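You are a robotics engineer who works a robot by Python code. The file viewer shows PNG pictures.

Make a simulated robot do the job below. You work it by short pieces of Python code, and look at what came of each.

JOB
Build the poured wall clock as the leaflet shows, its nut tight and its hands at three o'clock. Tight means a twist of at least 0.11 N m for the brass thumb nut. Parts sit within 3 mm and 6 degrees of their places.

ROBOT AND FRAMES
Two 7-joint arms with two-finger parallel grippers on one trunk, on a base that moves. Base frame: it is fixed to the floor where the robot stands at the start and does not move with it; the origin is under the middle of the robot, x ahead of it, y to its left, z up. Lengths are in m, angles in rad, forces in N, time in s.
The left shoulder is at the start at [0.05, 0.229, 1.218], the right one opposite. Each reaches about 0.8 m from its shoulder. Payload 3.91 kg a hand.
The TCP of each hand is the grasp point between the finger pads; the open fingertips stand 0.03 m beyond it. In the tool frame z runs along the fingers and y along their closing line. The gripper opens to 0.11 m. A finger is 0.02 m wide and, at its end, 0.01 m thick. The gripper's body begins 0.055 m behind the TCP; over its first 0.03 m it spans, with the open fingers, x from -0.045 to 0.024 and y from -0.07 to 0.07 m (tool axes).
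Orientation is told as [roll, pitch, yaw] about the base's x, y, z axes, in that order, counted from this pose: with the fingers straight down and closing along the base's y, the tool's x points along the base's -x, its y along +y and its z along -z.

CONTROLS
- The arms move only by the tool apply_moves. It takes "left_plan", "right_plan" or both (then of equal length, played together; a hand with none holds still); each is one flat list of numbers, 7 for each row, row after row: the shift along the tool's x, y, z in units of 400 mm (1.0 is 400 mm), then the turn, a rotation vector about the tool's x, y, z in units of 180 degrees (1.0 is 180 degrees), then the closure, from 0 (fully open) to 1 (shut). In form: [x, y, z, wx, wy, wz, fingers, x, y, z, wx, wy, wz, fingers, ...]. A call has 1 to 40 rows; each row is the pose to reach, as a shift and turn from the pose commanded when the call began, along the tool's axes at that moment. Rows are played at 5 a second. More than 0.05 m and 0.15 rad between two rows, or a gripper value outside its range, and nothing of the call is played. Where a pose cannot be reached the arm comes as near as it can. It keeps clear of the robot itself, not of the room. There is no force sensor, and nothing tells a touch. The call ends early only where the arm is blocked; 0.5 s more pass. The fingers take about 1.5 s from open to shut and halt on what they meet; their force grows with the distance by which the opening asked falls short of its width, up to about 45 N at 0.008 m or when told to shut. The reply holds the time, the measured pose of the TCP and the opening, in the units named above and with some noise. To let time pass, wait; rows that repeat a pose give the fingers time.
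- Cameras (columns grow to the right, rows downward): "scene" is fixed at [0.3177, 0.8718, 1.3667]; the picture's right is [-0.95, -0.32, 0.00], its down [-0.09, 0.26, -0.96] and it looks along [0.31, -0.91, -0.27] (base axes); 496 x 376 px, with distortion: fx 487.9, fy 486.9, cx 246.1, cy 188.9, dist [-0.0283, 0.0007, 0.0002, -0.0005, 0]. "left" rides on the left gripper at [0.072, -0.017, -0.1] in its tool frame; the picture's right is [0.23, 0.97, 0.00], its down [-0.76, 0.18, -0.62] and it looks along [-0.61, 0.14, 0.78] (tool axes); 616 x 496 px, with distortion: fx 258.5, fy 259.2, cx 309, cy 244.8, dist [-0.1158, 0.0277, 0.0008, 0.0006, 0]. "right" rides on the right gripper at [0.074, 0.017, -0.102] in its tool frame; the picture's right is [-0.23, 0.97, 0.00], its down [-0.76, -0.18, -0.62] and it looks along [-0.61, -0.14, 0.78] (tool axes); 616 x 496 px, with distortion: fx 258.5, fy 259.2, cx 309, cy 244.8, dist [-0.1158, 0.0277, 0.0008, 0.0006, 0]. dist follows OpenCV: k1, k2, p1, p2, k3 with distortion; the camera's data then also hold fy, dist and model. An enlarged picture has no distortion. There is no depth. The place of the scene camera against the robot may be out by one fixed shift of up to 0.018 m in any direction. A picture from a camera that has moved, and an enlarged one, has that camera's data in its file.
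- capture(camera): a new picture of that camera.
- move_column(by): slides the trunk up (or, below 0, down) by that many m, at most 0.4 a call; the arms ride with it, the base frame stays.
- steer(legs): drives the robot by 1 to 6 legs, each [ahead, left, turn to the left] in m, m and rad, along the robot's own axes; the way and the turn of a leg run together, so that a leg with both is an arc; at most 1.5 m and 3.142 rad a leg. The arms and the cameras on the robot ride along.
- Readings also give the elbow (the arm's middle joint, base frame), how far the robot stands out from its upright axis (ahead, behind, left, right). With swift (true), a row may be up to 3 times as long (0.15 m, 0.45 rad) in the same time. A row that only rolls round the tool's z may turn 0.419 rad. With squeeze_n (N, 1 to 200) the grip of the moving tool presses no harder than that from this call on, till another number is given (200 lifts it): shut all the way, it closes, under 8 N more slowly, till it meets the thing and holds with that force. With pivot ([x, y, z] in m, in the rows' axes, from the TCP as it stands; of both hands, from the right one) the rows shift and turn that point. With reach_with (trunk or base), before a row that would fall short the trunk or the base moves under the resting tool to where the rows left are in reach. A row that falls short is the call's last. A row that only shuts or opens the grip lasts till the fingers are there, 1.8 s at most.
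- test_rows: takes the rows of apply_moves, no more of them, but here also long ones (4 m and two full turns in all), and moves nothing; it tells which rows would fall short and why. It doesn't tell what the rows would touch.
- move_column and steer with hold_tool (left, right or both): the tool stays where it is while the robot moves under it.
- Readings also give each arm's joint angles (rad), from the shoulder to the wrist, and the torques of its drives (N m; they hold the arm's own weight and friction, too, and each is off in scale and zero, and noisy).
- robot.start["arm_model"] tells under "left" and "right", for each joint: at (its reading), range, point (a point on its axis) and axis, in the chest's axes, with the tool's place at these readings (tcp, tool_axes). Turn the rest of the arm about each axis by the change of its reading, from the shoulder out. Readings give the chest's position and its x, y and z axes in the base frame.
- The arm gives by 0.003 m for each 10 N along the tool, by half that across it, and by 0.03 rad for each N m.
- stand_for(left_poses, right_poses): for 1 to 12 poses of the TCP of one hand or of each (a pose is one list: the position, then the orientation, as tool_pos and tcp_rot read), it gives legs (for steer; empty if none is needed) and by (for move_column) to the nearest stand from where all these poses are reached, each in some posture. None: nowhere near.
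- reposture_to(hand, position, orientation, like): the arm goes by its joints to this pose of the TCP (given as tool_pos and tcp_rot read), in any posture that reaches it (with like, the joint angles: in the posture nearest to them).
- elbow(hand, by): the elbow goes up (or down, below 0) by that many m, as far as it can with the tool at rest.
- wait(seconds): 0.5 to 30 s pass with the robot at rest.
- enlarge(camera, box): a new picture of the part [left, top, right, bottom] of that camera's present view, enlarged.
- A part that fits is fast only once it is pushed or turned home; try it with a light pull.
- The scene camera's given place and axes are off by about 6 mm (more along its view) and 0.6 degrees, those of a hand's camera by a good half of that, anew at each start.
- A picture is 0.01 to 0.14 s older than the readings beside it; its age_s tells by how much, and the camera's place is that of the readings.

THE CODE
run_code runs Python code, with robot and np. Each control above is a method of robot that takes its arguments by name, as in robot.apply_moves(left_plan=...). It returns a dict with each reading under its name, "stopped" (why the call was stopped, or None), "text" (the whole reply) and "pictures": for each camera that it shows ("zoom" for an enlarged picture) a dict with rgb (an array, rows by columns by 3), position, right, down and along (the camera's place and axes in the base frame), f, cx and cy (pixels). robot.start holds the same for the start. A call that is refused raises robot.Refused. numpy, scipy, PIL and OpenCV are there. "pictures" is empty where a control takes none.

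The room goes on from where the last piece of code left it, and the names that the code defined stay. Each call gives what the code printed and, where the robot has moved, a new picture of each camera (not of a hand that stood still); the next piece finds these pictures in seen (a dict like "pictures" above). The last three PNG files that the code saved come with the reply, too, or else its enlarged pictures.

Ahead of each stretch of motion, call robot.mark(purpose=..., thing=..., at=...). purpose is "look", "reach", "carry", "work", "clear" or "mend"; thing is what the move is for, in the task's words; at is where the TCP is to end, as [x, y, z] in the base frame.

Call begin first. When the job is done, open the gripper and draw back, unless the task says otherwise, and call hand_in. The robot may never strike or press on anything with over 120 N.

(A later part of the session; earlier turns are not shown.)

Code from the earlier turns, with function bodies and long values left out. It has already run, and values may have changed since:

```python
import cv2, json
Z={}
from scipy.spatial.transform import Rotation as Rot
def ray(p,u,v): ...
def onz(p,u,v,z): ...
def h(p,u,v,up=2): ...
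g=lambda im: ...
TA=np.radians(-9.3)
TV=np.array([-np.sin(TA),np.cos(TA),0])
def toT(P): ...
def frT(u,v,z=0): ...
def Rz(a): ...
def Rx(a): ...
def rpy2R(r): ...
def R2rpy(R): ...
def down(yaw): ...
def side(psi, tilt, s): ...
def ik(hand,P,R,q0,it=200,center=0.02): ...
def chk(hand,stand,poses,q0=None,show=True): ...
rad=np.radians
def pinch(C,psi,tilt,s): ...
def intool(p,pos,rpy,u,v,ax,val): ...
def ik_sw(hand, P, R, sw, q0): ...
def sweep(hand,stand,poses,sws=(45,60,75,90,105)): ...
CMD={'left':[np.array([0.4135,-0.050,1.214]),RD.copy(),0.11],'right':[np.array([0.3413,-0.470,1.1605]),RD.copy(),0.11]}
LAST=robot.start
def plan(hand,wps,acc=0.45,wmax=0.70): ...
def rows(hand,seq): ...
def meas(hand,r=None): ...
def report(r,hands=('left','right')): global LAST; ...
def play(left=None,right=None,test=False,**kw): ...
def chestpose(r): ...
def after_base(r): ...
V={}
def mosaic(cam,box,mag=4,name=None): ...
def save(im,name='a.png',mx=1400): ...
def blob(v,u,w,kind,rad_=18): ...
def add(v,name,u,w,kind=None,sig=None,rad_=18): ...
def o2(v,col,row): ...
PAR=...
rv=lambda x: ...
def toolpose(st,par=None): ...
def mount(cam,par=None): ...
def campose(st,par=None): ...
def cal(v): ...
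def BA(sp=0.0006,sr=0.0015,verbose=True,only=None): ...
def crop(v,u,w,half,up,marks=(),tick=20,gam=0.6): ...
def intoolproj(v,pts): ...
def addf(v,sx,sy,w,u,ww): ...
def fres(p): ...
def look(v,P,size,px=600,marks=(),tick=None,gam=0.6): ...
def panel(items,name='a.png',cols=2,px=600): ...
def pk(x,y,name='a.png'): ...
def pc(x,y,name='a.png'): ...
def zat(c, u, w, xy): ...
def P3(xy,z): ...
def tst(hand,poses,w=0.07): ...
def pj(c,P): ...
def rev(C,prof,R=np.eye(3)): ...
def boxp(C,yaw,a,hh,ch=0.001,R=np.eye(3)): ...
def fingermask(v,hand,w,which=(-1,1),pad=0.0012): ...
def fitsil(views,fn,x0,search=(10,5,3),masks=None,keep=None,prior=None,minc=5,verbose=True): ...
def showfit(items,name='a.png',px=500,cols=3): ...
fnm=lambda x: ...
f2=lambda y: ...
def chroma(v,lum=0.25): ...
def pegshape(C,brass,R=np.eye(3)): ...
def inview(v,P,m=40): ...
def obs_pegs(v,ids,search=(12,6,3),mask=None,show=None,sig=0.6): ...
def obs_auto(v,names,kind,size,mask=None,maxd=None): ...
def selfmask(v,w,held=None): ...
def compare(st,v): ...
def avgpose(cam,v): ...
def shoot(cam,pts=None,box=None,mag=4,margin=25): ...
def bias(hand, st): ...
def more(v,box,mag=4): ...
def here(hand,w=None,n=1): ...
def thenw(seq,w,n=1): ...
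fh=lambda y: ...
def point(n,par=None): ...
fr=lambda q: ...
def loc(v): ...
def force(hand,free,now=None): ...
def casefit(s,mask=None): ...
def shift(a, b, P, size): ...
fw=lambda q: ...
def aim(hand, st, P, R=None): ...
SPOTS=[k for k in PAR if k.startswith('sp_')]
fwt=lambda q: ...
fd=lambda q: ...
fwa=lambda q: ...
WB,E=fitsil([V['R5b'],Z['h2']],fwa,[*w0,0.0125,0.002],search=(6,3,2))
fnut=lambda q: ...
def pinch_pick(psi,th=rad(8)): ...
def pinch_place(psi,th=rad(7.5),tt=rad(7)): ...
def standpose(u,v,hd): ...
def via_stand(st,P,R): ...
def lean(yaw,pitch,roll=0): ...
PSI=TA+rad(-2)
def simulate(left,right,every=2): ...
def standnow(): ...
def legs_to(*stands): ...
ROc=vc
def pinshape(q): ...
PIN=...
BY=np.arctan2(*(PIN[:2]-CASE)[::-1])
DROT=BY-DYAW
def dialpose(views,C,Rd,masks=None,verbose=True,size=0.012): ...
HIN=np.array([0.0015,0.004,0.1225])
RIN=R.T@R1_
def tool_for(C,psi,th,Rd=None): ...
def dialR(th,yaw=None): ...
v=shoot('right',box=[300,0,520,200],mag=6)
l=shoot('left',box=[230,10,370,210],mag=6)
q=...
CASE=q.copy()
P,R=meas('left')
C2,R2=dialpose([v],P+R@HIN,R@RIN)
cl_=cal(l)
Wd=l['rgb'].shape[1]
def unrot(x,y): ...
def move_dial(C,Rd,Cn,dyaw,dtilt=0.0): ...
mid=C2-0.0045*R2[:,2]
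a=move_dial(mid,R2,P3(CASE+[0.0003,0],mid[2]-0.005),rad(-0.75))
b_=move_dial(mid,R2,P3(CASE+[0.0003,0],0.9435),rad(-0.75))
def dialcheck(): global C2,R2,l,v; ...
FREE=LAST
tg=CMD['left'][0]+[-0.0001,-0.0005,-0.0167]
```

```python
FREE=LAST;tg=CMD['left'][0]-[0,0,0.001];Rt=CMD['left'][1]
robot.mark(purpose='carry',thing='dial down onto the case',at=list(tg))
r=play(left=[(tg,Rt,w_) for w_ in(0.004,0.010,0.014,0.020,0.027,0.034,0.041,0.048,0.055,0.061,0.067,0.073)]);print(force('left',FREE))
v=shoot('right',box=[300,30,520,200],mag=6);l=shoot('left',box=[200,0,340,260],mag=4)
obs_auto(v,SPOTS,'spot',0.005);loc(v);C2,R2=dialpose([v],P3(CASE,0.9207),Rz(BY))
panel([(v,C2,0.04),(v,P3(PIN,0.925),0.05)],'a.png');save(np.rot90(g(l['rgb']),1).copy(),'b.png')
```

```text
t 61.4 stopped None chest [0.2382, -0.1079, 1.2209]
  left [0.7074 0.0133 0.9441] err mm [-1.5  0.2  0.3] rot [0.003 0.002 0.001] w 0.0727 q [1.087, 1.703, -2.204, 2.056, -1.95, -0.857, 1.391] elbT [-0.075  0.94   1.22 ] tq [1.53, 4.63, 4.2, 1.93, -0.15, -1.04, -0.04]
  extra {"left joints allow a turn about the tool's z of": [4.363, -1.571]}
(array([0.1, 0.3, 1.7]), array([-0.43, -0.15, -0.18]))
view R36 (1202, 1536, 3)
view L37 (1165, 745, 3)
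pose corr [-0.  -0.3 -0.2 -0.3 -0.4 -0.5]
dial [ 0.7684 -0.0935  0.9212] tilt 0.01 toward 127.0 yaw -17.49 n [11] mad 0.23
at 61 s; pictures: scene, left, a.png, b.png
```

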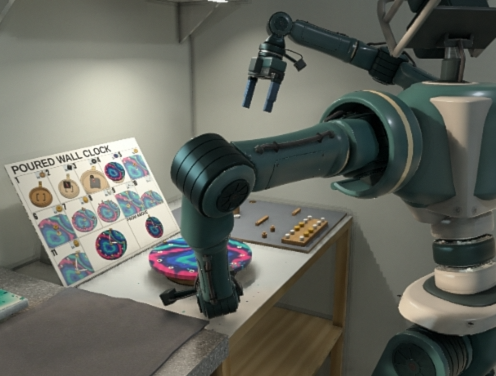

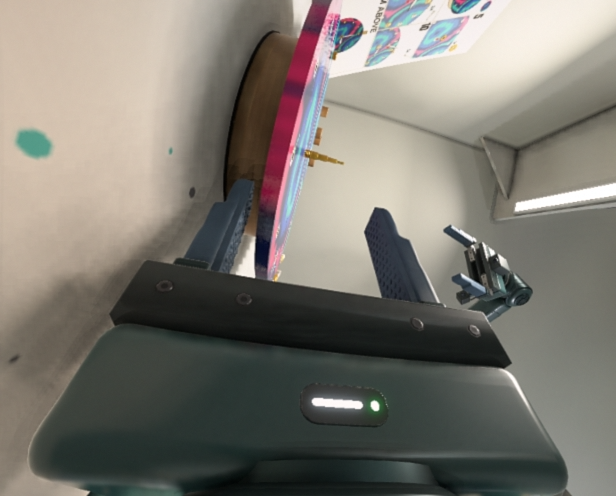

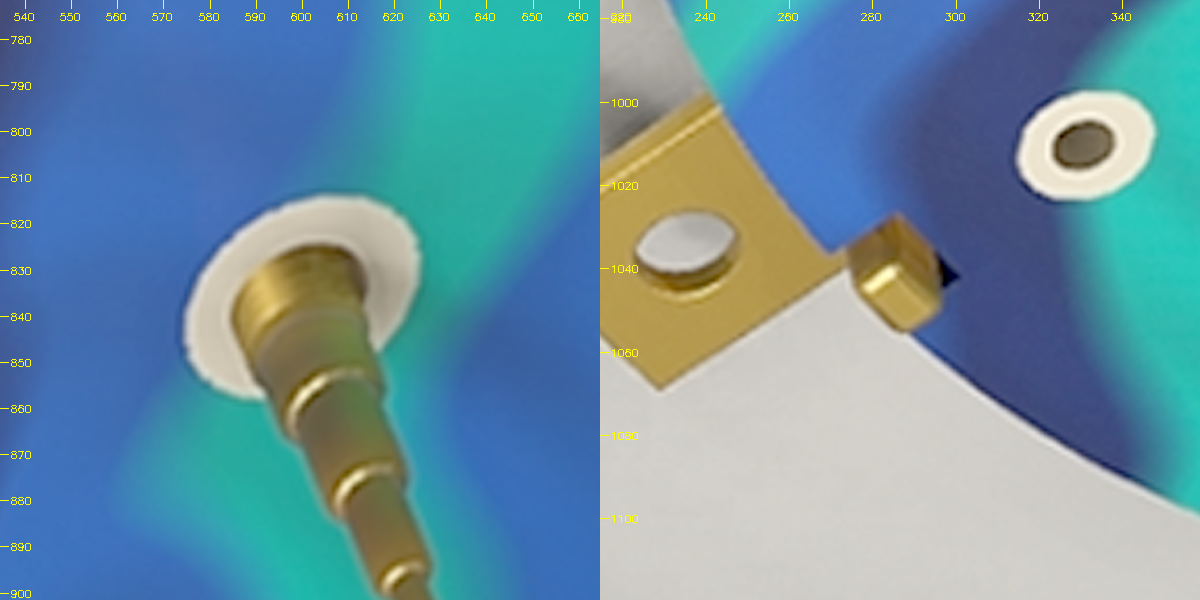

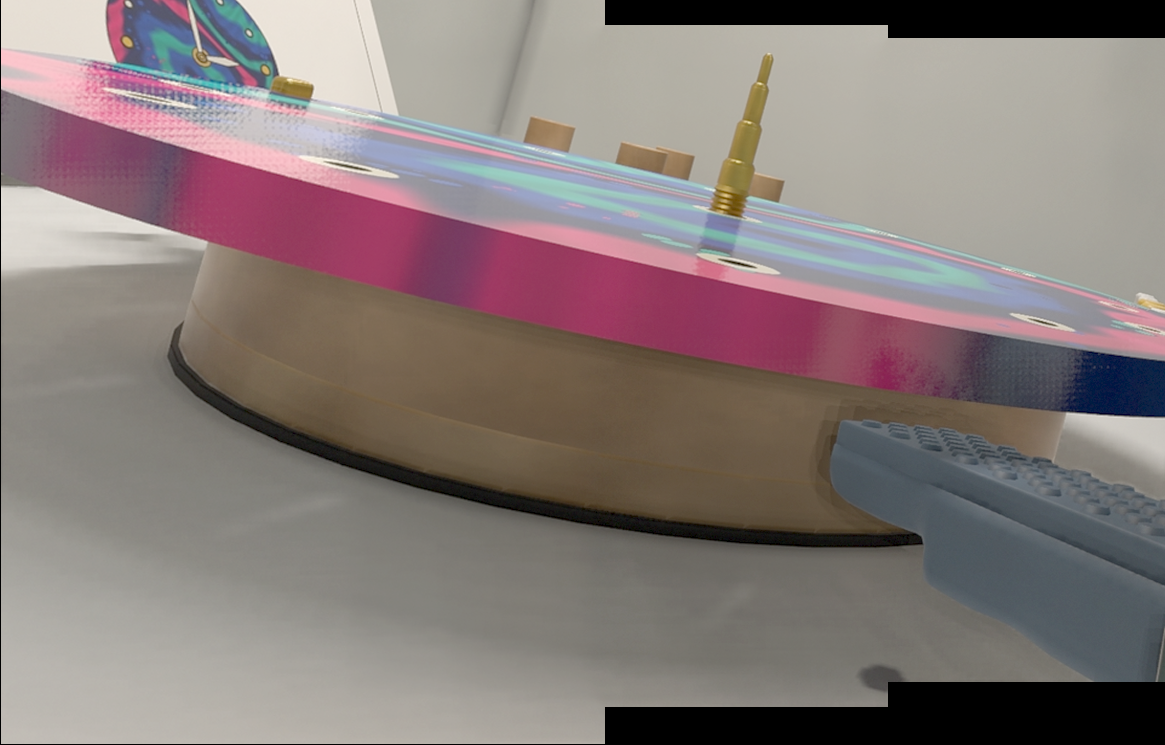

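```python
ZD=C2[2];DC1=C2.copy();DY1=np.arctan2(R2[1,0],R2[0,0])
Z['s2']['stop']='S';l26=V['L26'];W26=l26['rgb'].shape[1];r30=V['R30b'];k30=r30['rgb'].shape[1]/1400
obs=[h(cal(Z['s2']),262,60),(cal(l26),W26-1-170,962),(cal(r30),30*k30,470*k30),(cal(V['R5b']),30,965)]
A_=[];b_=[]
for o in obs:
    p,d=ray(*o);n=np.array([-d[1],d[0]]);n/=np.linalg.norm(n);A_.append(n);b_.append(n@p[:2])
xy=np.linalg.lstsq(np.array(A_),np.array(b_),rcond=None)[0];print('room corner',toT(xy),np.array(A_)@xy-b_)
k1=dict(Z['k1']);print('behind',toT(onz(*h(k1,470,90),0)),toT(onz(*h(k1,440,300),0)))
s=shoot('scene',box=[172,180,260,240],mag=6);S29=V['S29']
cyl=lambda q:rev([q[0],q[1],0.8882+q[3]],[(q[2],0),(q[2],-q[3])])
c=cal(r30);it=[]
HUBM,E=fitsil([r30,S29],cyl,[0.8086,-0.4592,0.0075,0.008],search=(5,3,2),keep=lambda j,p,n:(n[:,0]>-0.3)|(j==1));it+=[(r30,cyl(HUBM),E[0]),(S29,cyl(HUBM),E[1])]
HUBH,E=fitsil([S29,V['L31']],cyl,[0.914,-0.4406,*HUBM[2:]],search=(4,2),prior=[1,1,1e-4,1e-4],keep=lambda j,p,n:np.full(len(p),j==0));it+=[(r30,cyl(HUBH),None),(S29,cyl(HUBH),E[0])]
NUT,E=fitsil([chroma(r30),chroma(V['R5b'])],cyl,[0.9456,-0.6463,0.0125,0.008],search=(6,3,2),keep=lambda j,p,n:(n[:,0]<0.4)|(j==0));it+=[(r30,cyl(NUT),E[0]),(V['R5b'],cyl(NUT),E[1])]
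showfit(it,'a.png')
tipM=onz(c,645*k30,341*k30,0.8895);tipH=onz(c,833*k30,624*k30,0.8895)
for nm,hb,tp in(('minute',HUBM,tipM),('hour',HUBH,tipH)): print(nm,toT(hb[:2]),'len',np.linalg.norm(tp[:2]-hb[:2]),'dir',np.degrees(np.arctan2(*(tp[:2]-hb[:2])[::-1])))
POSTS=[onz(c,x*k30,y*k30,0.923) for x,y in[(649,252),(467,351),(665,560),(828,490)]];print([toT(p) for p in POSTS],toT(NUT[:2]))
```

```text
room corner [ 0.6011 -0.0144  0.    ] [ 0.0004 -0.0011  0.0003  0.0005]
behind [-1.0356  0.4877  0.    ] [-1.0345  0.2884  0.    ]
view S38 (384, 541, 3)
fit [ 0.8092 -0.4591  0.0077  0.008 ] n [73, 63] mad px 0.26
fit [ 0.9135 -0.439   0.0076  0.0085] n [65, 0] mad px 0.18
fit [ 0.9481 -0.6468  0.0126  0.0085] n [222, 183] mad px 0.37
minute [0.3023 0.2034 0.    ] len 0.08555784854208244 dir -34.93994453455795
hour [0.402  0.2401 0.    ] len 0.059944156773672215 dir 17.3939860925641
[array([0.3295, 0.1652, 0.923 ]), array([0.4031, 0.1244, 0.923 ]), array([0.4441, 0.1981, 0.923 ]), array([0.3704, 0.2398, 0.923 ])] [0.4697 0.0406 0.    ]
at 61 s; pictures: a.png
```

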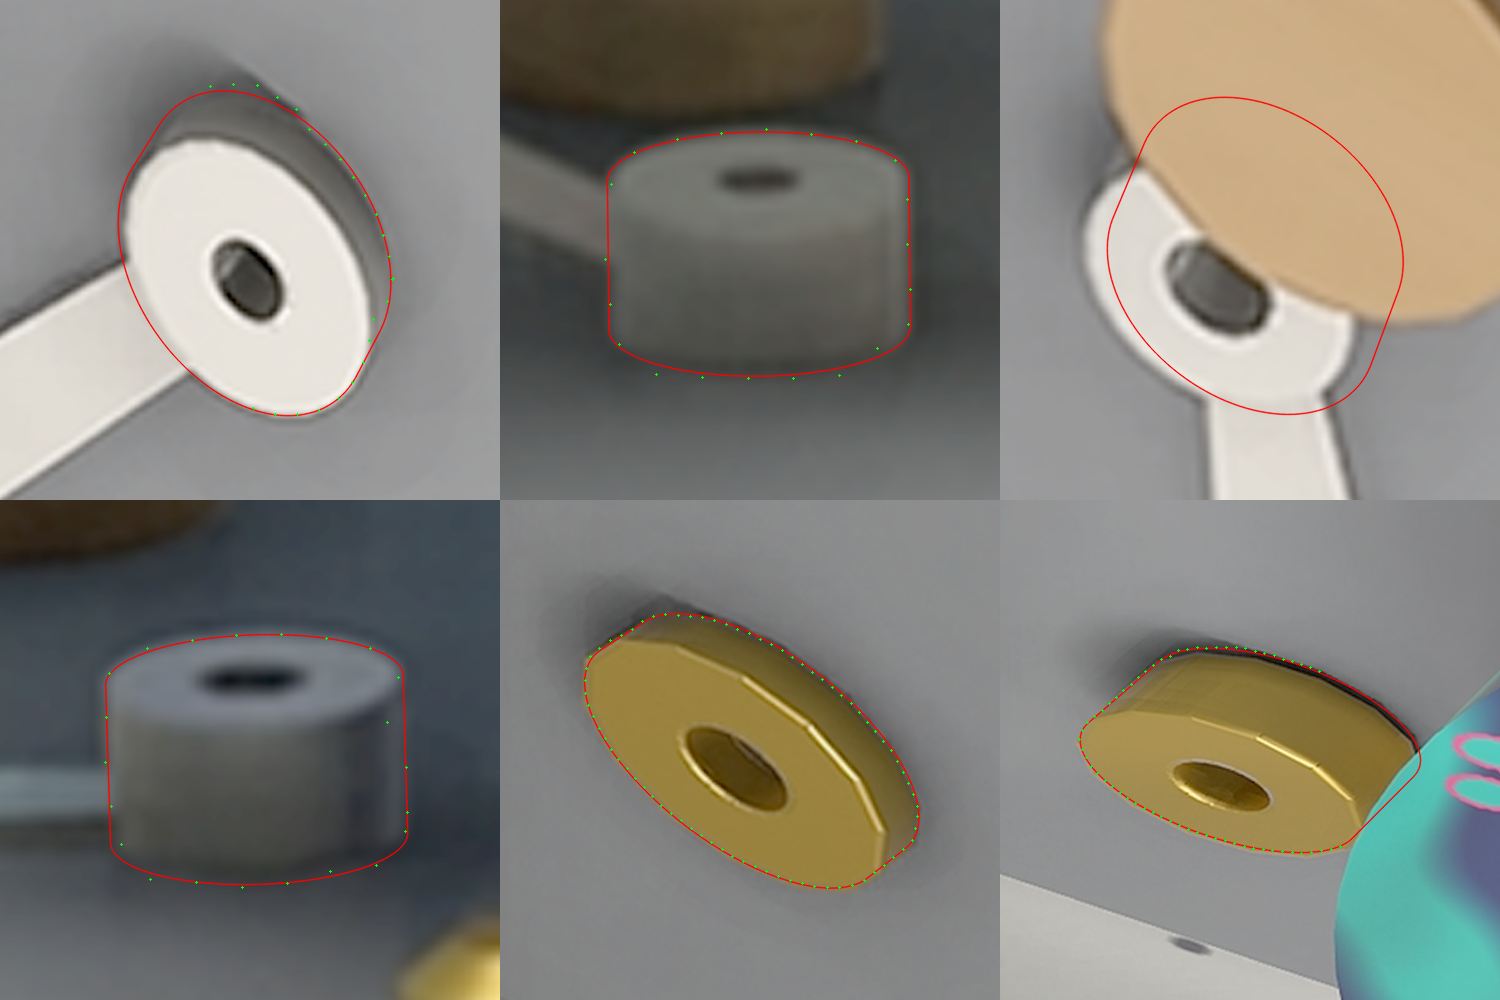

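```python
P,R=CMD['left'][:2];zz=R[:,2]
park=P-0.12*zz*[1,1,0]+[0,0,0.075]
sl_=plan('left',[dict(P=P-0.036*zz,v=0.05,r=0.006),dict(P=P-0.045*zz+[0,0,0.05],v=0.1,r=0.03),dict(P=park,v=0.15)])
rt=frT(0.235,0.27,1.13)
sr_=plan('right',[dict(P=rt,R=lean(TA+rad(10),rad(14)),w=0.07,v=0.12)])
sweep('right',(*standnow(),1.22),[('rt',rt,sr_[-1][1])],sws=(60,75,90,105))
print(np.array(simulate(sl_,sr_)))
t_=play(left=sl_,right=sr_,test=True)
if 'every row' in t_['text']:
    robot.mark(purpose='clear',thing='dial',at=list(park))
    r=play(left=sl_,right=sr_)
```

```text
rt      60:0.33 75:0.36 90:0.37 105:0.35 [ 1.72 -0.03 -1.49  0.91  1.56 -1.49  0.35] elb [-0.08  0.13  1.27]
[0.338 0.338 0.338 0.338 0.338 0.338 0.337 0.336 0.336 0.336]
10 rows: every row is in reach
t 64.0 stopped None chest [0.2383, -0.1078, 1.22]
  left [0.6485 0.1149 1.0198] err mm [-1.7 -1.8  1. ] rot [0.003 0.002 0.001] w 0.0727 q [0.829, 2.159, -2.054, 2.168, -2.337, -1.031, 1.724] elbT [-0.178  0.941  1.316] tq [-2.68, 6.72, 3.43, 0.61, 0.06, -1.09, 0.0]
  right [ 0.7512 -0.384   1.1291] err mm [-2.3 -1.5 -0.9] rot [-0.004  0.004  0.003] w 0.07 q [1.826, -0.03, -1.702, 0.915, 1.773, -1.391, 0.339] elbT [-0.08   0.132  1.293] tq [16.25, 1.65, 5.19, -1.26, -0.16, 0.21, -0.02]
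  extra {"left joints allow a turn about the tool's z of": [5.061, -1.396], "right joints allow a turn about the tool's z of": [2.618, -3.316]}
at 64 s; pictures: scene, right, left
```

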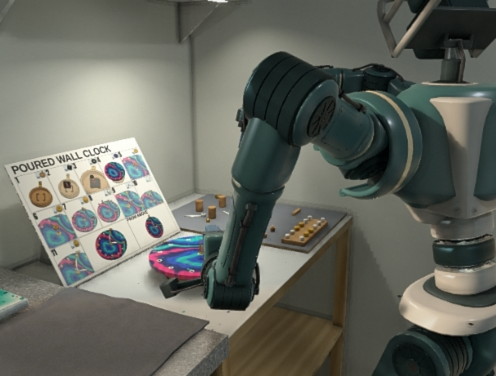

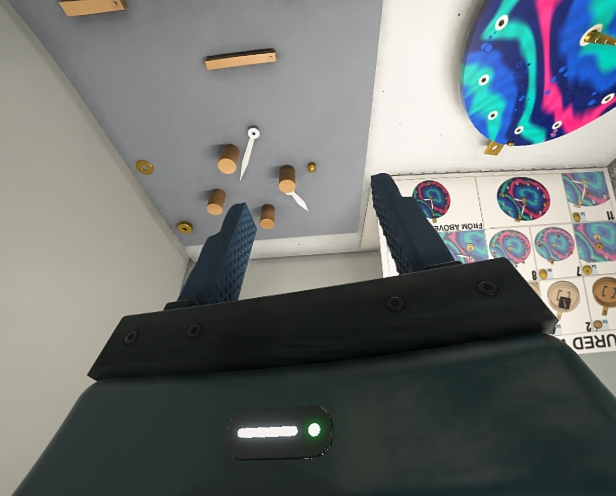

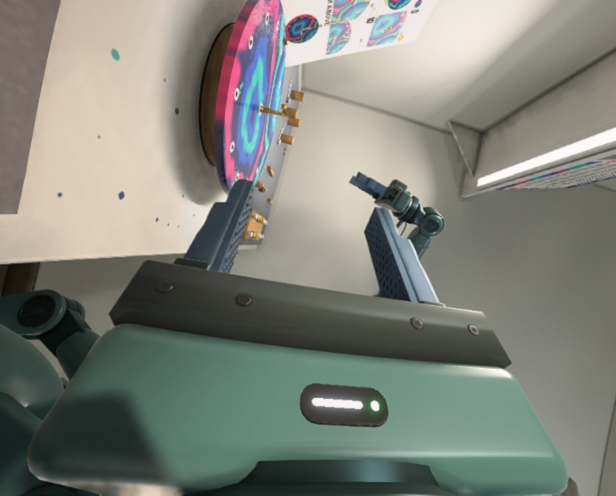

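```python
v=shoot('right',box=[120,30,340,250],mag=6);vd=more(v,[440,0,616,165],4);RP=v
print(obs_auto(vd,SPOTS,'spot',0.005))
lg=legs_to((-0.322,0.57,-3),(-0.307,0.52,42));print(lg)
keep=[x.copy() for x in CMD['right'][:2]]
robot.mark(purpose='reach',thing='brass washer',at=[WB[0],WB[1],0.92])
r=robot.steer(legs=lg,hold_tool='right')
c0,A0=chestpose(LAST);c1,A1=chestpose(r);D=A1@A0.T;CMD['left'][0]=c1+D@(CMD['left'][0]-c0);CMD['left'][1]=Rot.from_matrix(D@CMD['left'][1]).as_matrix()
report(r);print(standnow())
```

```text
view R39 (1507, 1531, 3)
['sp_t']
[[-0.0307, 0.1086, 0.3733], [-0.0026, -0.0535, 0.7854]]
t 74.2 stopped None chest [0.2577, -0.0477, 1.2195]
  left [0.214  0.4176 1.0186] err mm [ 1.4 -1.6  0.3] rot [-0.002  0.004  0.001] w 0.0727 q [0.853, 2.168, -2.065, 2.168, -2.351, -1.019, 1.738] elbT [-0.699  0.833  1.314] tq [-2.34, 6.2, 3.64, 0.75, 0.1, -1.0, -0.04]
  right [ 0.7555 -0.3789  1.1292] err mm [ 2.   3.6 -0.8] rot [0.001 0.002 0.01 ] w 0.07 q [2.201, 2.056, -1.599, 2.079, 1.429, -1.969, 0.517] elbT [-0.002  0.111  1.145] tq [0.26, -6.32, 5.33, 0.61, -0.18, 0.21, 0.0]
(np.float64(-0.30843574675194296), np.float64(0.5202945032628841), np.float64(42.53716473970298))
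at 74 s; pictures: scene, right, left, 362_zoom.png, 363_zoom.png, 364_zoom.png
```

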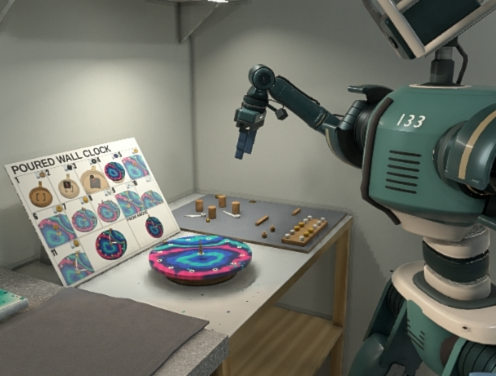

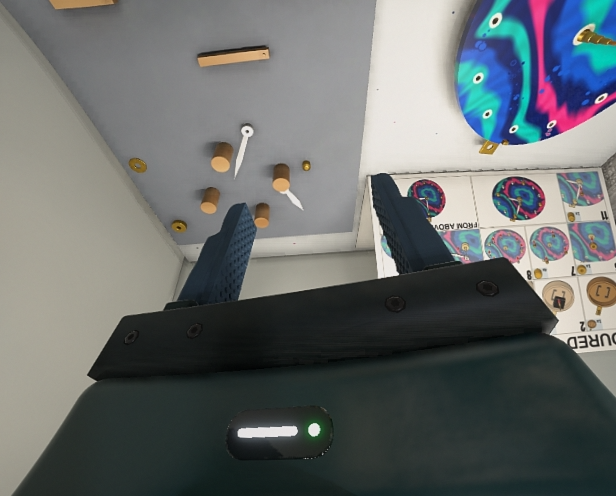

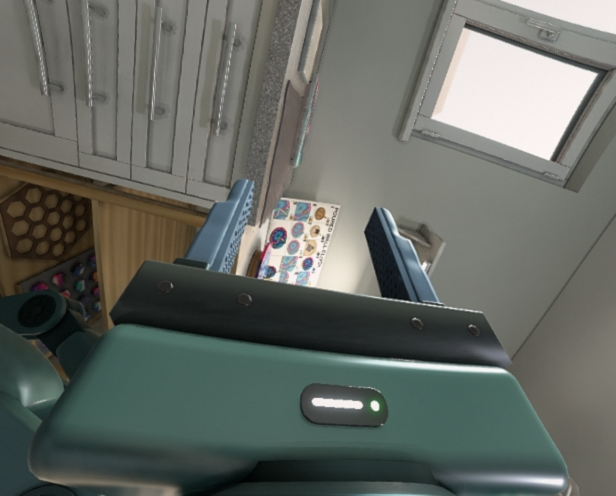

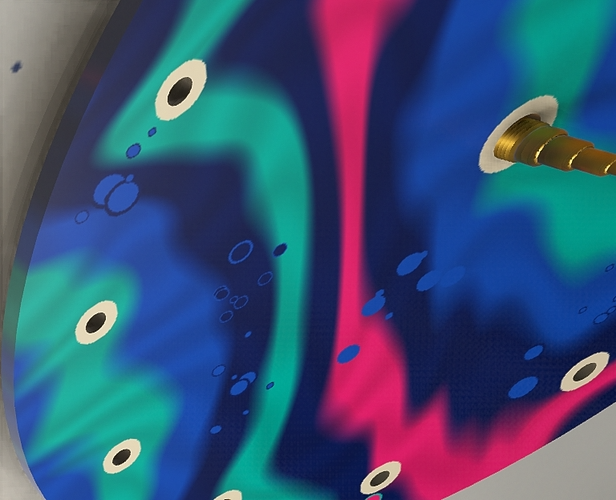

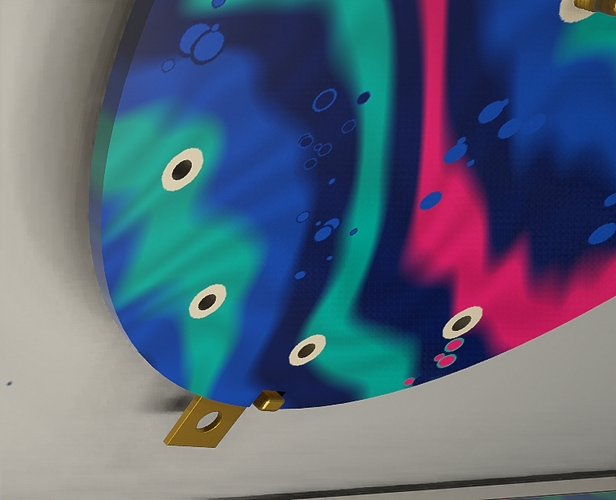

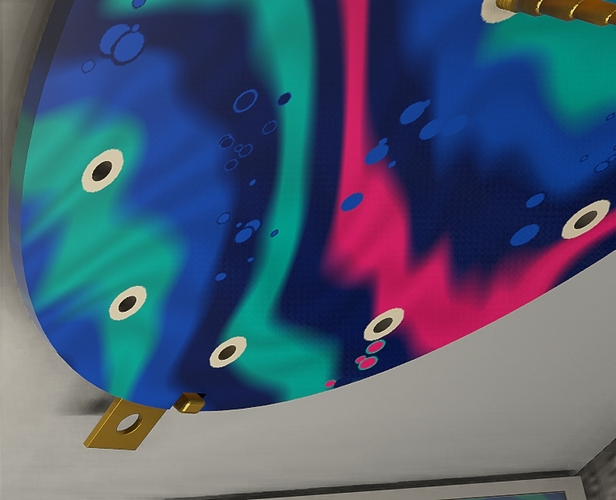

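```python
P,R=meas('right');CMD['right'][0]=P+[0.001,0.001,0];CMD['right'][1]=R
RWASH=lean(TA-np.pi/2,rad(1.0));wt=toT(WB[:3])
hv=frT(wt[0],wt[1]+0.011,0.888+0.03+0.02)
sq=plan('right',[dict(P=frT(wt[0]-0.005,wt[1]+0.04,1.01),R=RWASH,w=0.036,r=0.04,v=0.18),dict(P=hv+[0,0,0.025],r=0.012,v=0.1),dict(P=hv,v=0.05)])
t_=play(right=sq+[(frT(wt[0],wt[1]+0.005,0.917),RWASH,0.036)],test=True)
if 'every row' in t_['text']:
    r=play(right=sq)
    v=shoot('right',box=[100,60,480,300],mag=4);save(g(v['rgb']),'a.png')
```

```text
21 rows: every row is in reach
t 78.5 stopped None chest [0.2577, -0.0476, 1.2198]
  right [ 0.8195 -0.6242  0.9385] err mm [-0.1  0.1  0.5] rot [-0.003 -0.002 -0.001] w 0.0369 q [1.843, 1.785, -2.105, 0.819, 1.696, -1.332, 1.349] elbT [0.059 0.13  1.196] tq [1.07, -4.41, 5.09, -0.57, -0.13, 0.03, 0.02]
  extra {"right joints allow a turn about the tool's z of": [1.571, -4.363]}
view R40 (1085, 1715, 3)
at 79 s; pictures: scene, right, a.png
```

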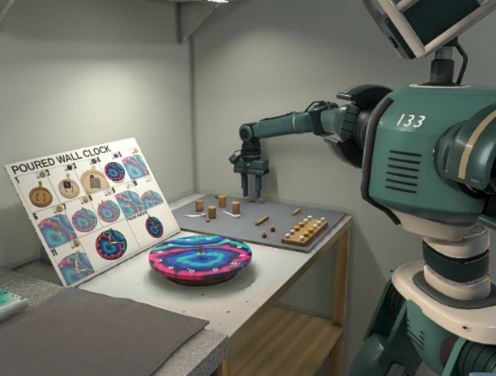

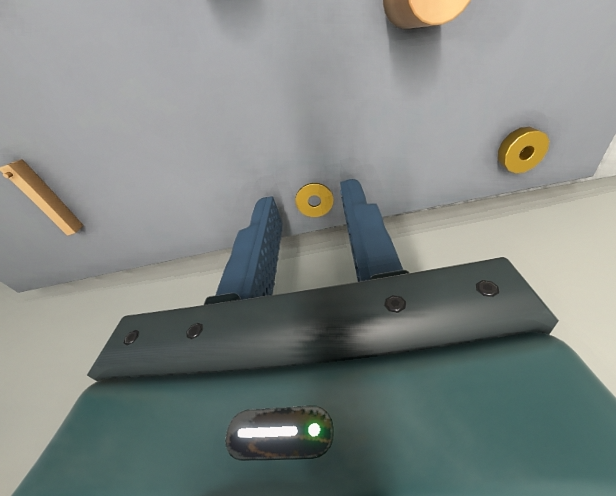

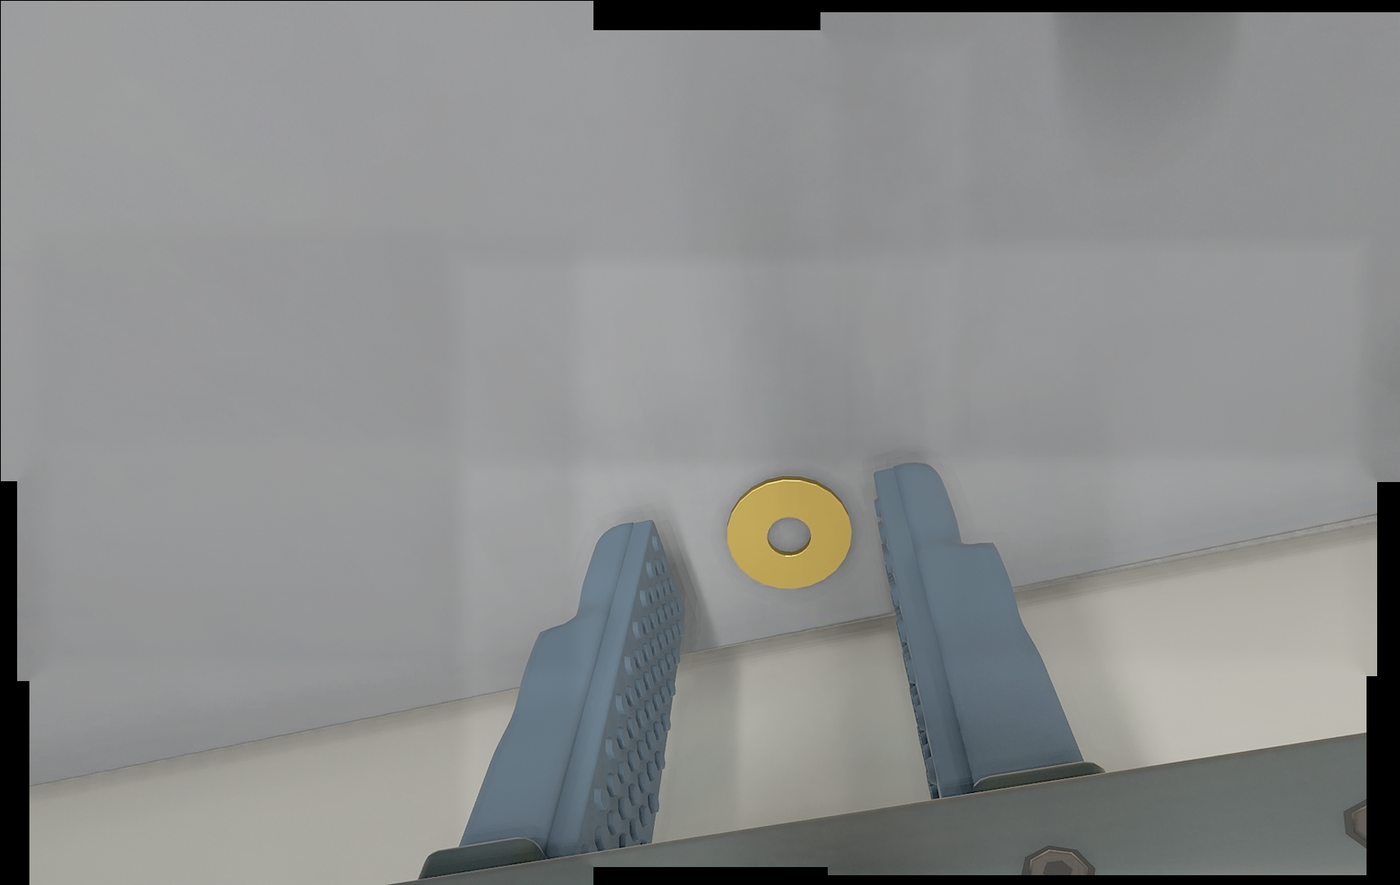

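```python
vn=more(v,[480,110,570,190],6);P,R=toolpose(v['stop'])
fb=lambda q:rev(q[:3],[(0.0124,0),(0.0124,-0.0015)])
W0,E=fitsil([chroma(v)],lambda q:fb([q[0],q[1],0.8897]),WB[:2],search=(12,5,2));W1,E1=fitsil([chroma(v)],fb,[*W0,0.8897],search=(3,2))
print('in tool',R.T@(P3(W0,0.8897)-P),R.T@(W1-P),'T',toT(W0),toT(P),np.degrees(R2rpy(R)))
N2,E2=fitsil([chroma(vn)],lambda q:cyl([*q[:2],0.0125,q[2]]),[*NUT[:2],0.008],search=(12,5,2));print(N2[:2]-NUT[:2],W0-WB[:2])
showfit([(v,fb(W1),E1[0]),(vn,cyl([*N2[:2],0.0125,N2[2]]),E2[0])],'a.png',px=600)
```

```text
fit [ 0.8179 -0.6354] n [260] mad px 0.24
fit [ 0.8178 -0.6357  0.8892] n [260] mad px 0.21
in tool [-0.0096  0.0009  0.0494] [-0.0098  0.0009  0.0499] T [0.3394 0.0308 0.    ] [0.3385 0.0413 0.9389] [  0.0431  -1.0759 -99.2891]
fit [ 0.9481 -0.6473  0.0082] n [257] mad px 0.53
[ 0.     -0.0005] [ 0.0001 -0.0003]
at 79 s; pictures: a.png
```

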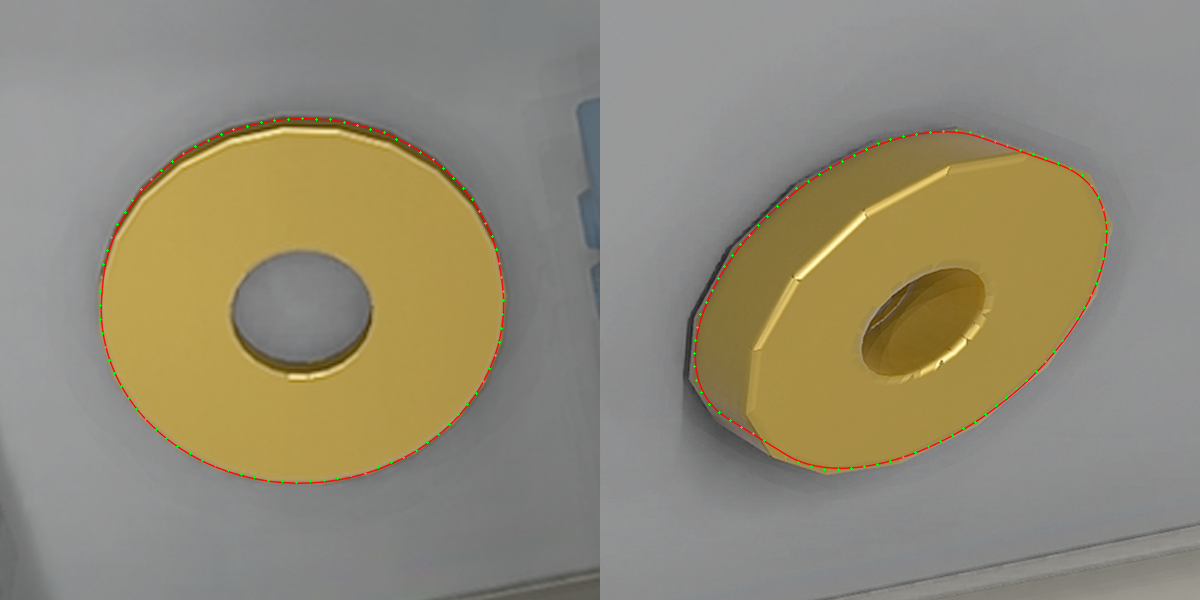

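```python
tg=CMD['right'][0]+R@[-0.0047,0.0009,0.0208+0.0013];FREE=LAST
robot.mark(purpose='reach',thing='brass washer',at=list(tg))
r=play(right=plan('right',[dict(P=tg+[0,0,0.008],v=0.04,r=0.004),dict(P=tg,w=0.033,v=0.02)]));print(force('right',FREE))
v=shoot('right',box=[262,150,364,232],mag=6);s=shoot('scene',box=[215,160,297,222],mag=6)
P,R=toolpose(v['stop']);W1,E1=fitsil([chroma(v)],fb,P+R@[-0.005,0,0.0287],search=(12,5,2),masks=[selfmask(v,0.033)]);print('in tool',R.T@(W1-P))
save(g(v['rgb']),'a.png');save(cv2.resize(g(s['rgb']),None,fx=2,fy=2,interpolation=cv2.INTER_CUBIC),'b.png')
```

```text
t 79.8 stopped None chest [0.2569, -0.0464, 1.2203]
  right [ 0.8191 -0.6318  0.9186] err mm [-0.6 -2.3  2.6] rot [-0.001 -0.002  0.   ] w 0.0326 q [1.96, 1.745, -2.332, 0.73, 1.796, -1.269, 1.292] elbT [0.068 0.137 1.191] tq [1.04, -5.93, 3.69, -0.72, 0.1, 0.14, -0.03]
  extra {"right joints allow a turn about the tool's z of": [1.745, -4.189]}
(array([-3.5,  0.9,  4.8]), array([-0.24, -0.49, -0.02]))
view R41 (517, 637, 3)
view S42 (385, 509, 3)
fit [ 0.8174 -0.6377  0.8869] n [260] mad px 0.58
in tool [-0.0057 -0.      0.0323]
at 80 s; pictures: scene, right, a.png, b.png
```

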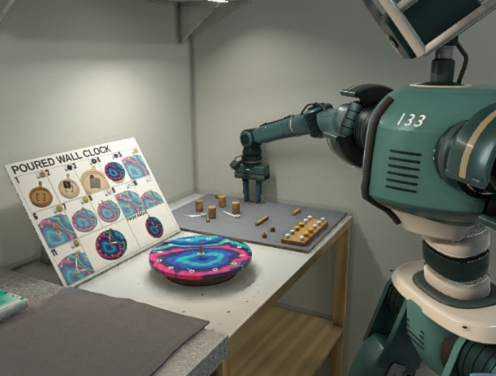

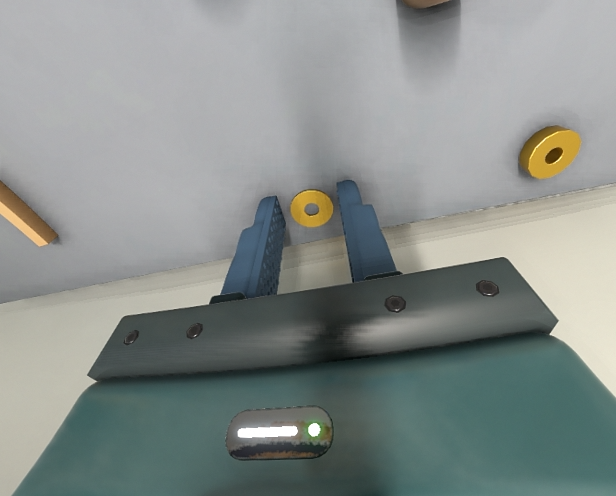

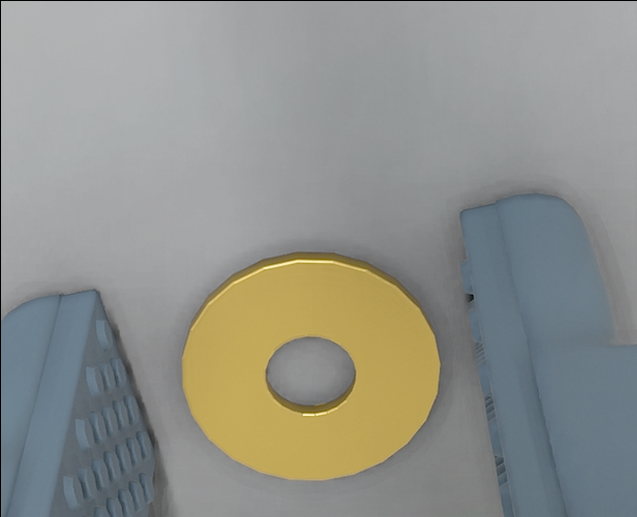

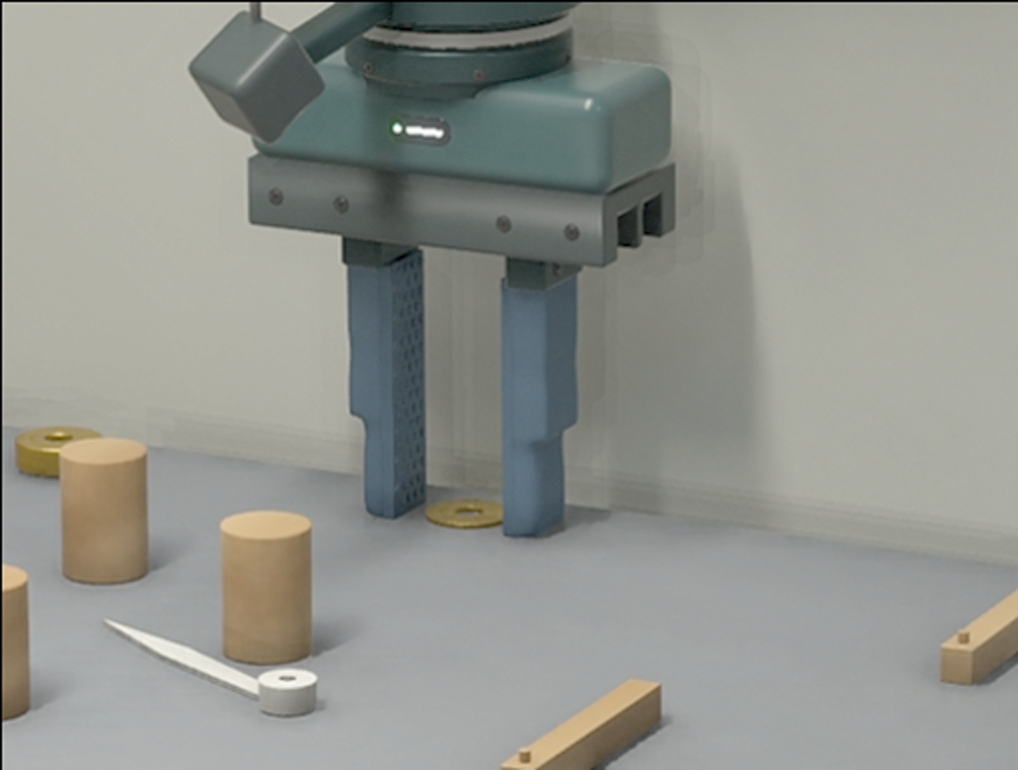

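```python
W1,E1=fitsil([v],fb,P+R@[-0.004,0,0.029],search=(8,4,2));print('in tool',R.T@(W1-P))
W2,E2=fitsil([chroma(v)],fb,W1,search=(4,2));print('in tool',R.T@(W2-P))
tips=np.array([[x,y,0.03] for x in(-0.0098,0.0098) for y in(-0.0168,0.0168)])@R.T+P
showfit([(v,fb(W1),E1[0]),(v,fb(W2),E2[0])],'a.png',px=600)
panel([(s,P3(W0,0.895),0.06,[tips,rev(P3(W0,0.8897),[(0.0124,0)])[::10]]),(v,P3(W0,0.89),0.06,[tips])],'b.png',px=700)
```

```text
fit [ 0.8173 -0.6377  0.8869] n [260] mad px 0.70
in tool [-0.0057 -0.0001  0.0323]
fit [ 0.8173 -0.6378  0.8867] n [260] mad px 0.50
in tool [-0.0058 -0.      0.0325]
at 80 s; pictures: a.png, b.png
```

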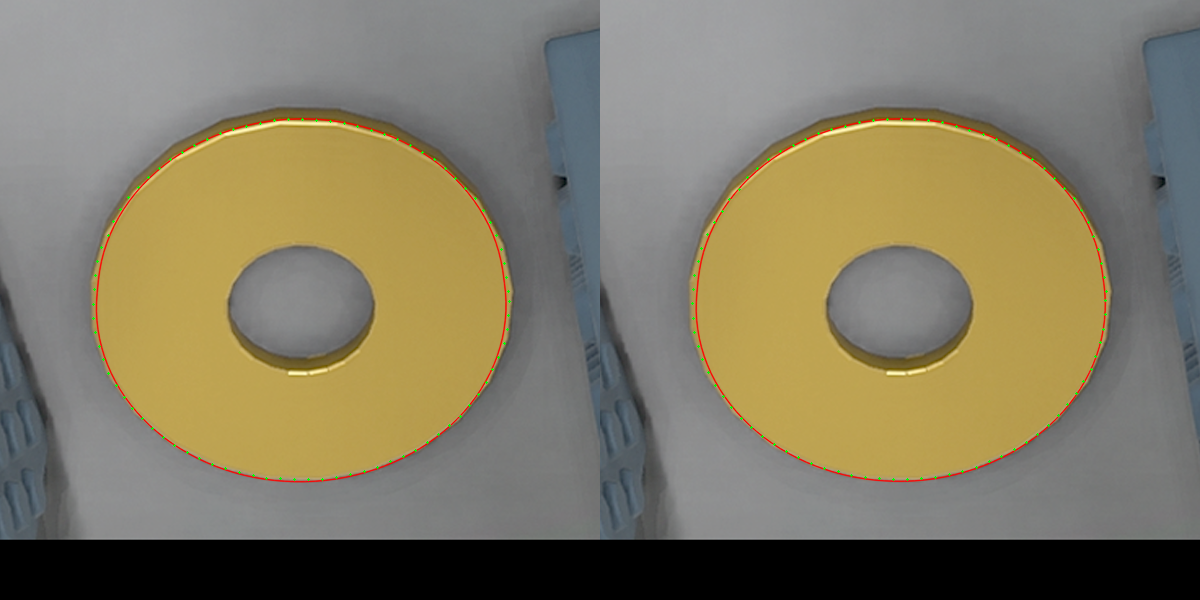

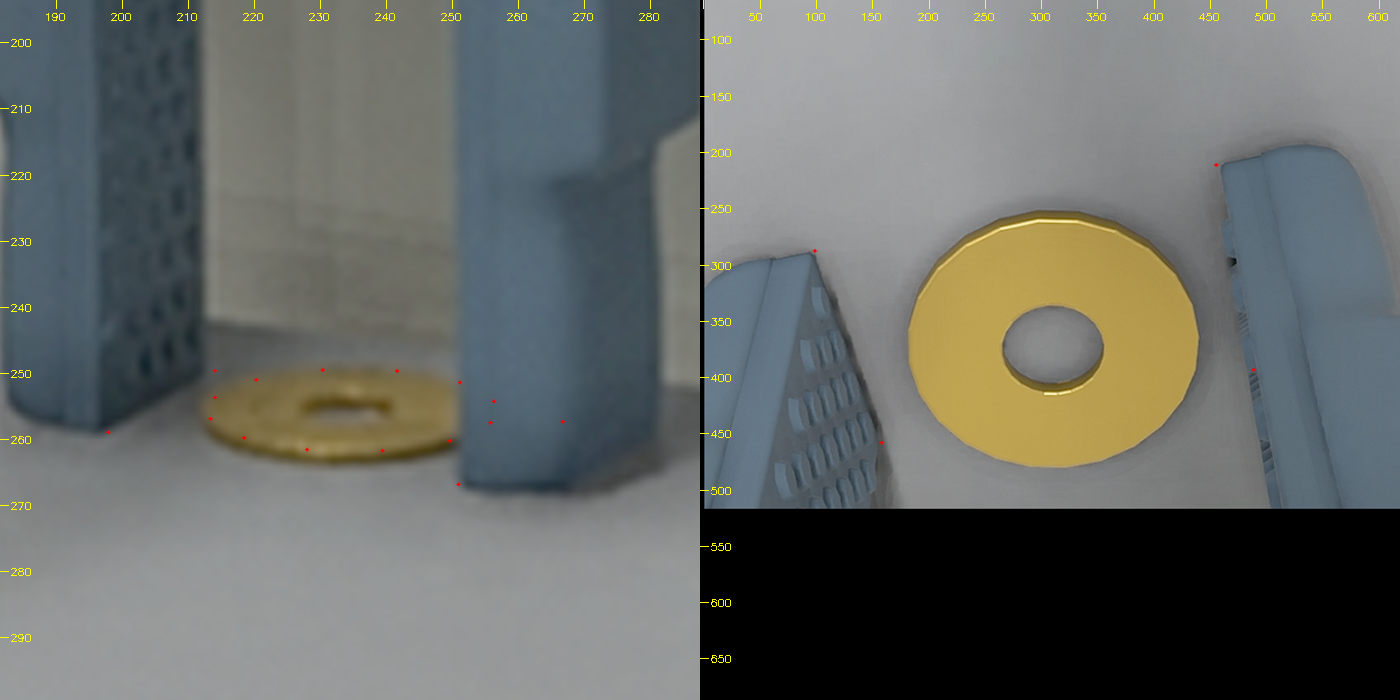

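```python
def featmap(v,kind):
    key='chr_'+kind
    if key not in v:
        im=cv2.GaussianBlur(v['rgb'].astype(np.float32),(0,0),0.6)+5;l=np.log(im)
        if kind=='brass': x=((np.minimum(l[...,0],l[...,1]+0.15)-l[...,2])-0.25)/0.5
        if kind=='grey': x=1-(l.max(2)-l.min(2)-0.12)/0.25
        x=40+180*np.clip(x,0,1);v[key]=np.repeat((255*(x/255)**(1/0.6)).astype(np.uint8)[...,None],3,2)
    o={k:v[k] for k in v if not k.startswith('chr')};o['rgb']=v[key];return o
W1,E1=fitsil([featmap(v,'brass')],fb,P+R@[-0.004,0,0.029],search=(10,4,2));print('in tool',R.T@(W1-P))
r=play(right=here('right',0.0),squeeze_n=10)
if 0.022<r['right_grip_width']<0.027:
    robot.mark(purpose='carry',thing='brass washer onto the shaft',at=list(P3(CASE,0.951)))
    P0=CMD['right'][0].copy()
    r=play(right=plan('right',[dict(P=P0+0.001*TV+[0,0,0.012],v=0.03,r=0.005),dict(P=P0+0.015*TV+[0,0,0.035],v=0.06)]))
    v=shoot('right',box=[262,150,364,232],mag=6);save(g(v['rgb']),'a.png')
    P,R=toolpose(v['stop']);W1,E1=fitsil([featmap(v,'brass')],fb,P+R@[-0.004,0,0.029],search=(10,4,2),masks=[selfmask(v,0.0245)]);print('in tool',R.T@(W1-P))
```

```text
fit [ 0.8181 -0.6356  0.8898] n [260] mad px 0.26
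in tool [-0.0036  0.0004  0.0294]
t 81.0 stopped None chest [0.2571, -0.0464, 1.2202]
  right [ 0.8193 -0.6309  0.919 ] err mm [-0.4 -1.4  3. ] rot [ 0.    -0.002  0.   ] w 0.0228 q [1.96, 1.745, -2.33, 0.731, 1.796, -1.269, 1.292] elbT [0.068 0.137 1.191] tq [0.47, -5.25, 3.14, -0.79, -0.05, -0.01, -0.01]
  extra {"right joints allow a turn about the tool's z of": [1.745, -4.189]}
t 82.5 stopped None chest [0.2574, -0.0468, 1.2202]
  right [ 0.8213 -0.6168  0.9525] err mm [-0.8 -2.1  1.5] rot [-0.001 -0.002  0.   ] w 0.0228 q [1.881, 1.812, -2.042, 0.878, 1.606, -1.391, 1.395] elbT [0.052 0.124 1.196] tq [0.96, -5.48, 4.76, -0.4, -0.01, 0.07, -0.04]
  extra {"right joints allow a turn about the tool's z of": [1.571, -4.363]}
view R43 (517, 637, 3)
fit [ 0.8203 -0.6205  0.9227] n [161] mad px 0.24
in tool [-0.0038  0.      0.0295]
at 82 s; pictures: scene, right, a.png
```

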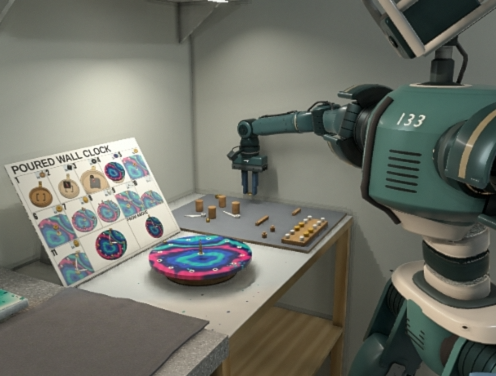

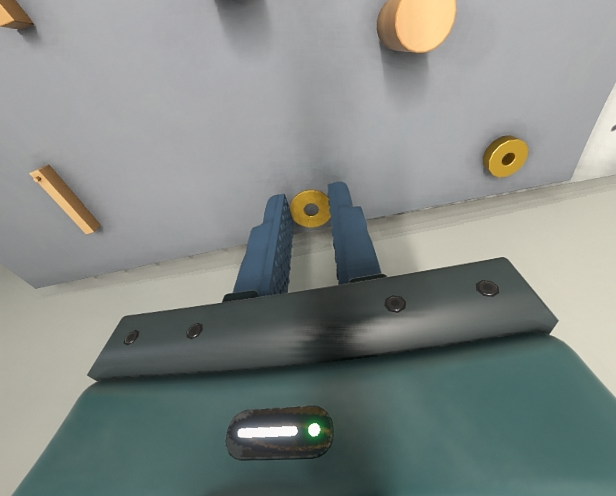

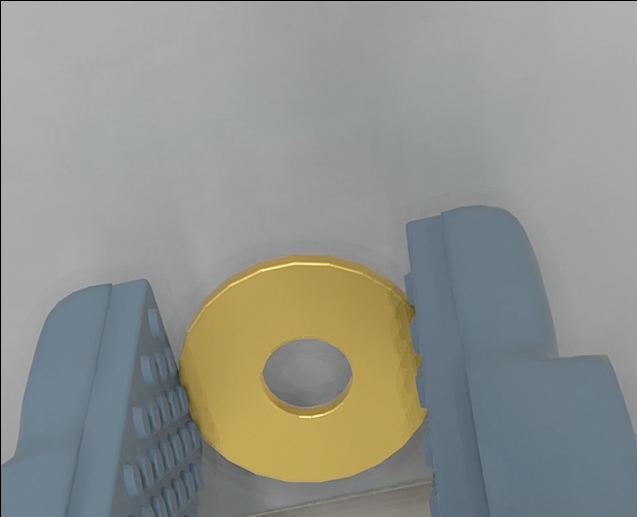

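```python
WIN=R.T@(W1-P)
s=shoot('scene',box=[146,226,256,290],mag=6);SD=s
PAR['d1']=np.array([*DC1,DY1]);RINGS1=['d1_%d'%i for i in range(1,13)]
print(obs_auto(s,RINGS1,'ring',0.012),obs_auto(V['R36'],[n for n in RINGS1 if n not in('d1_3',)],'ring',0.012),obs_auto(V['R39b'],RINGS1,'ring',0.012))
BA(sp=0.0009,sr=0.0013,verbose=False);print(PAR['d1'],PAR['dr'])
Rt=down(TA-rad(52));hv=P3(CASE,0.9645)-Rt@WIN+[0.001,0.001,-0.001]
robot.mark(purpose='carry',thing='brass washer onto the shaft',at=list(hv-[0,0,0.041]))
sq=plan('right',[dict(P=frT(0.30,0.12,1.0),r=0.05,v=0.14),dict(P=hv+[0,0,0.025],R=Rt,r=0.018,v=0.18),dict(P=hv,v=0.05)],acc=0.35)
t_=play(right=sq+[(hv-[0,0,0.042],Rt,0.0)],test=True)
if 'every row' in t_['text']: r=play(right=sq)
```

```text
view S44 (393, 675, 3)
['d1_1', 'd1_2', 'd1_3', 'd1_4', 'd1_5', 'd1_6', 'd1_7', 'd1_8', 'd1_9', 'd1_10', 'd1_11', 'd1_12'] ['d1_1', 'd1_2', 'd1_4', 'd1_5', 'd1_6', 'd1_7', 'd1_8', 'd1_10', 'd1_11', 'd1_12'] ['d1_1', 'd1_2', 'd1_3', 'd1_11', 'd1_12']
[ 0.7684 -0.0933  0.9212 -0.3049] [0.0978]
21 rows: every row is in reach
t 86.9 stopped None chest [0.2585, -0.0482, 1.2182]
  right [ 0.7661 -0.0906  0.9925] err mm [-1.4 -1.  -0.5] rot [ 0.003  0.001 -0.002] w 0.0228 q [1.744, 1.203, -1.901, 2.004, 1.559, -1.391, 2.445] elbT [0.17  0.267 1.232] tq [9.6, -1.63, 6.22, -0.03, -0.13, 0.12, -0.01]
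  extra {"right joints allow a turn about the tool's z of": [0.524, -5.411]}
at 87 s; pictures: scene, right, 389_zoom.png, 390_zoom.png, 391_zoom.png
```

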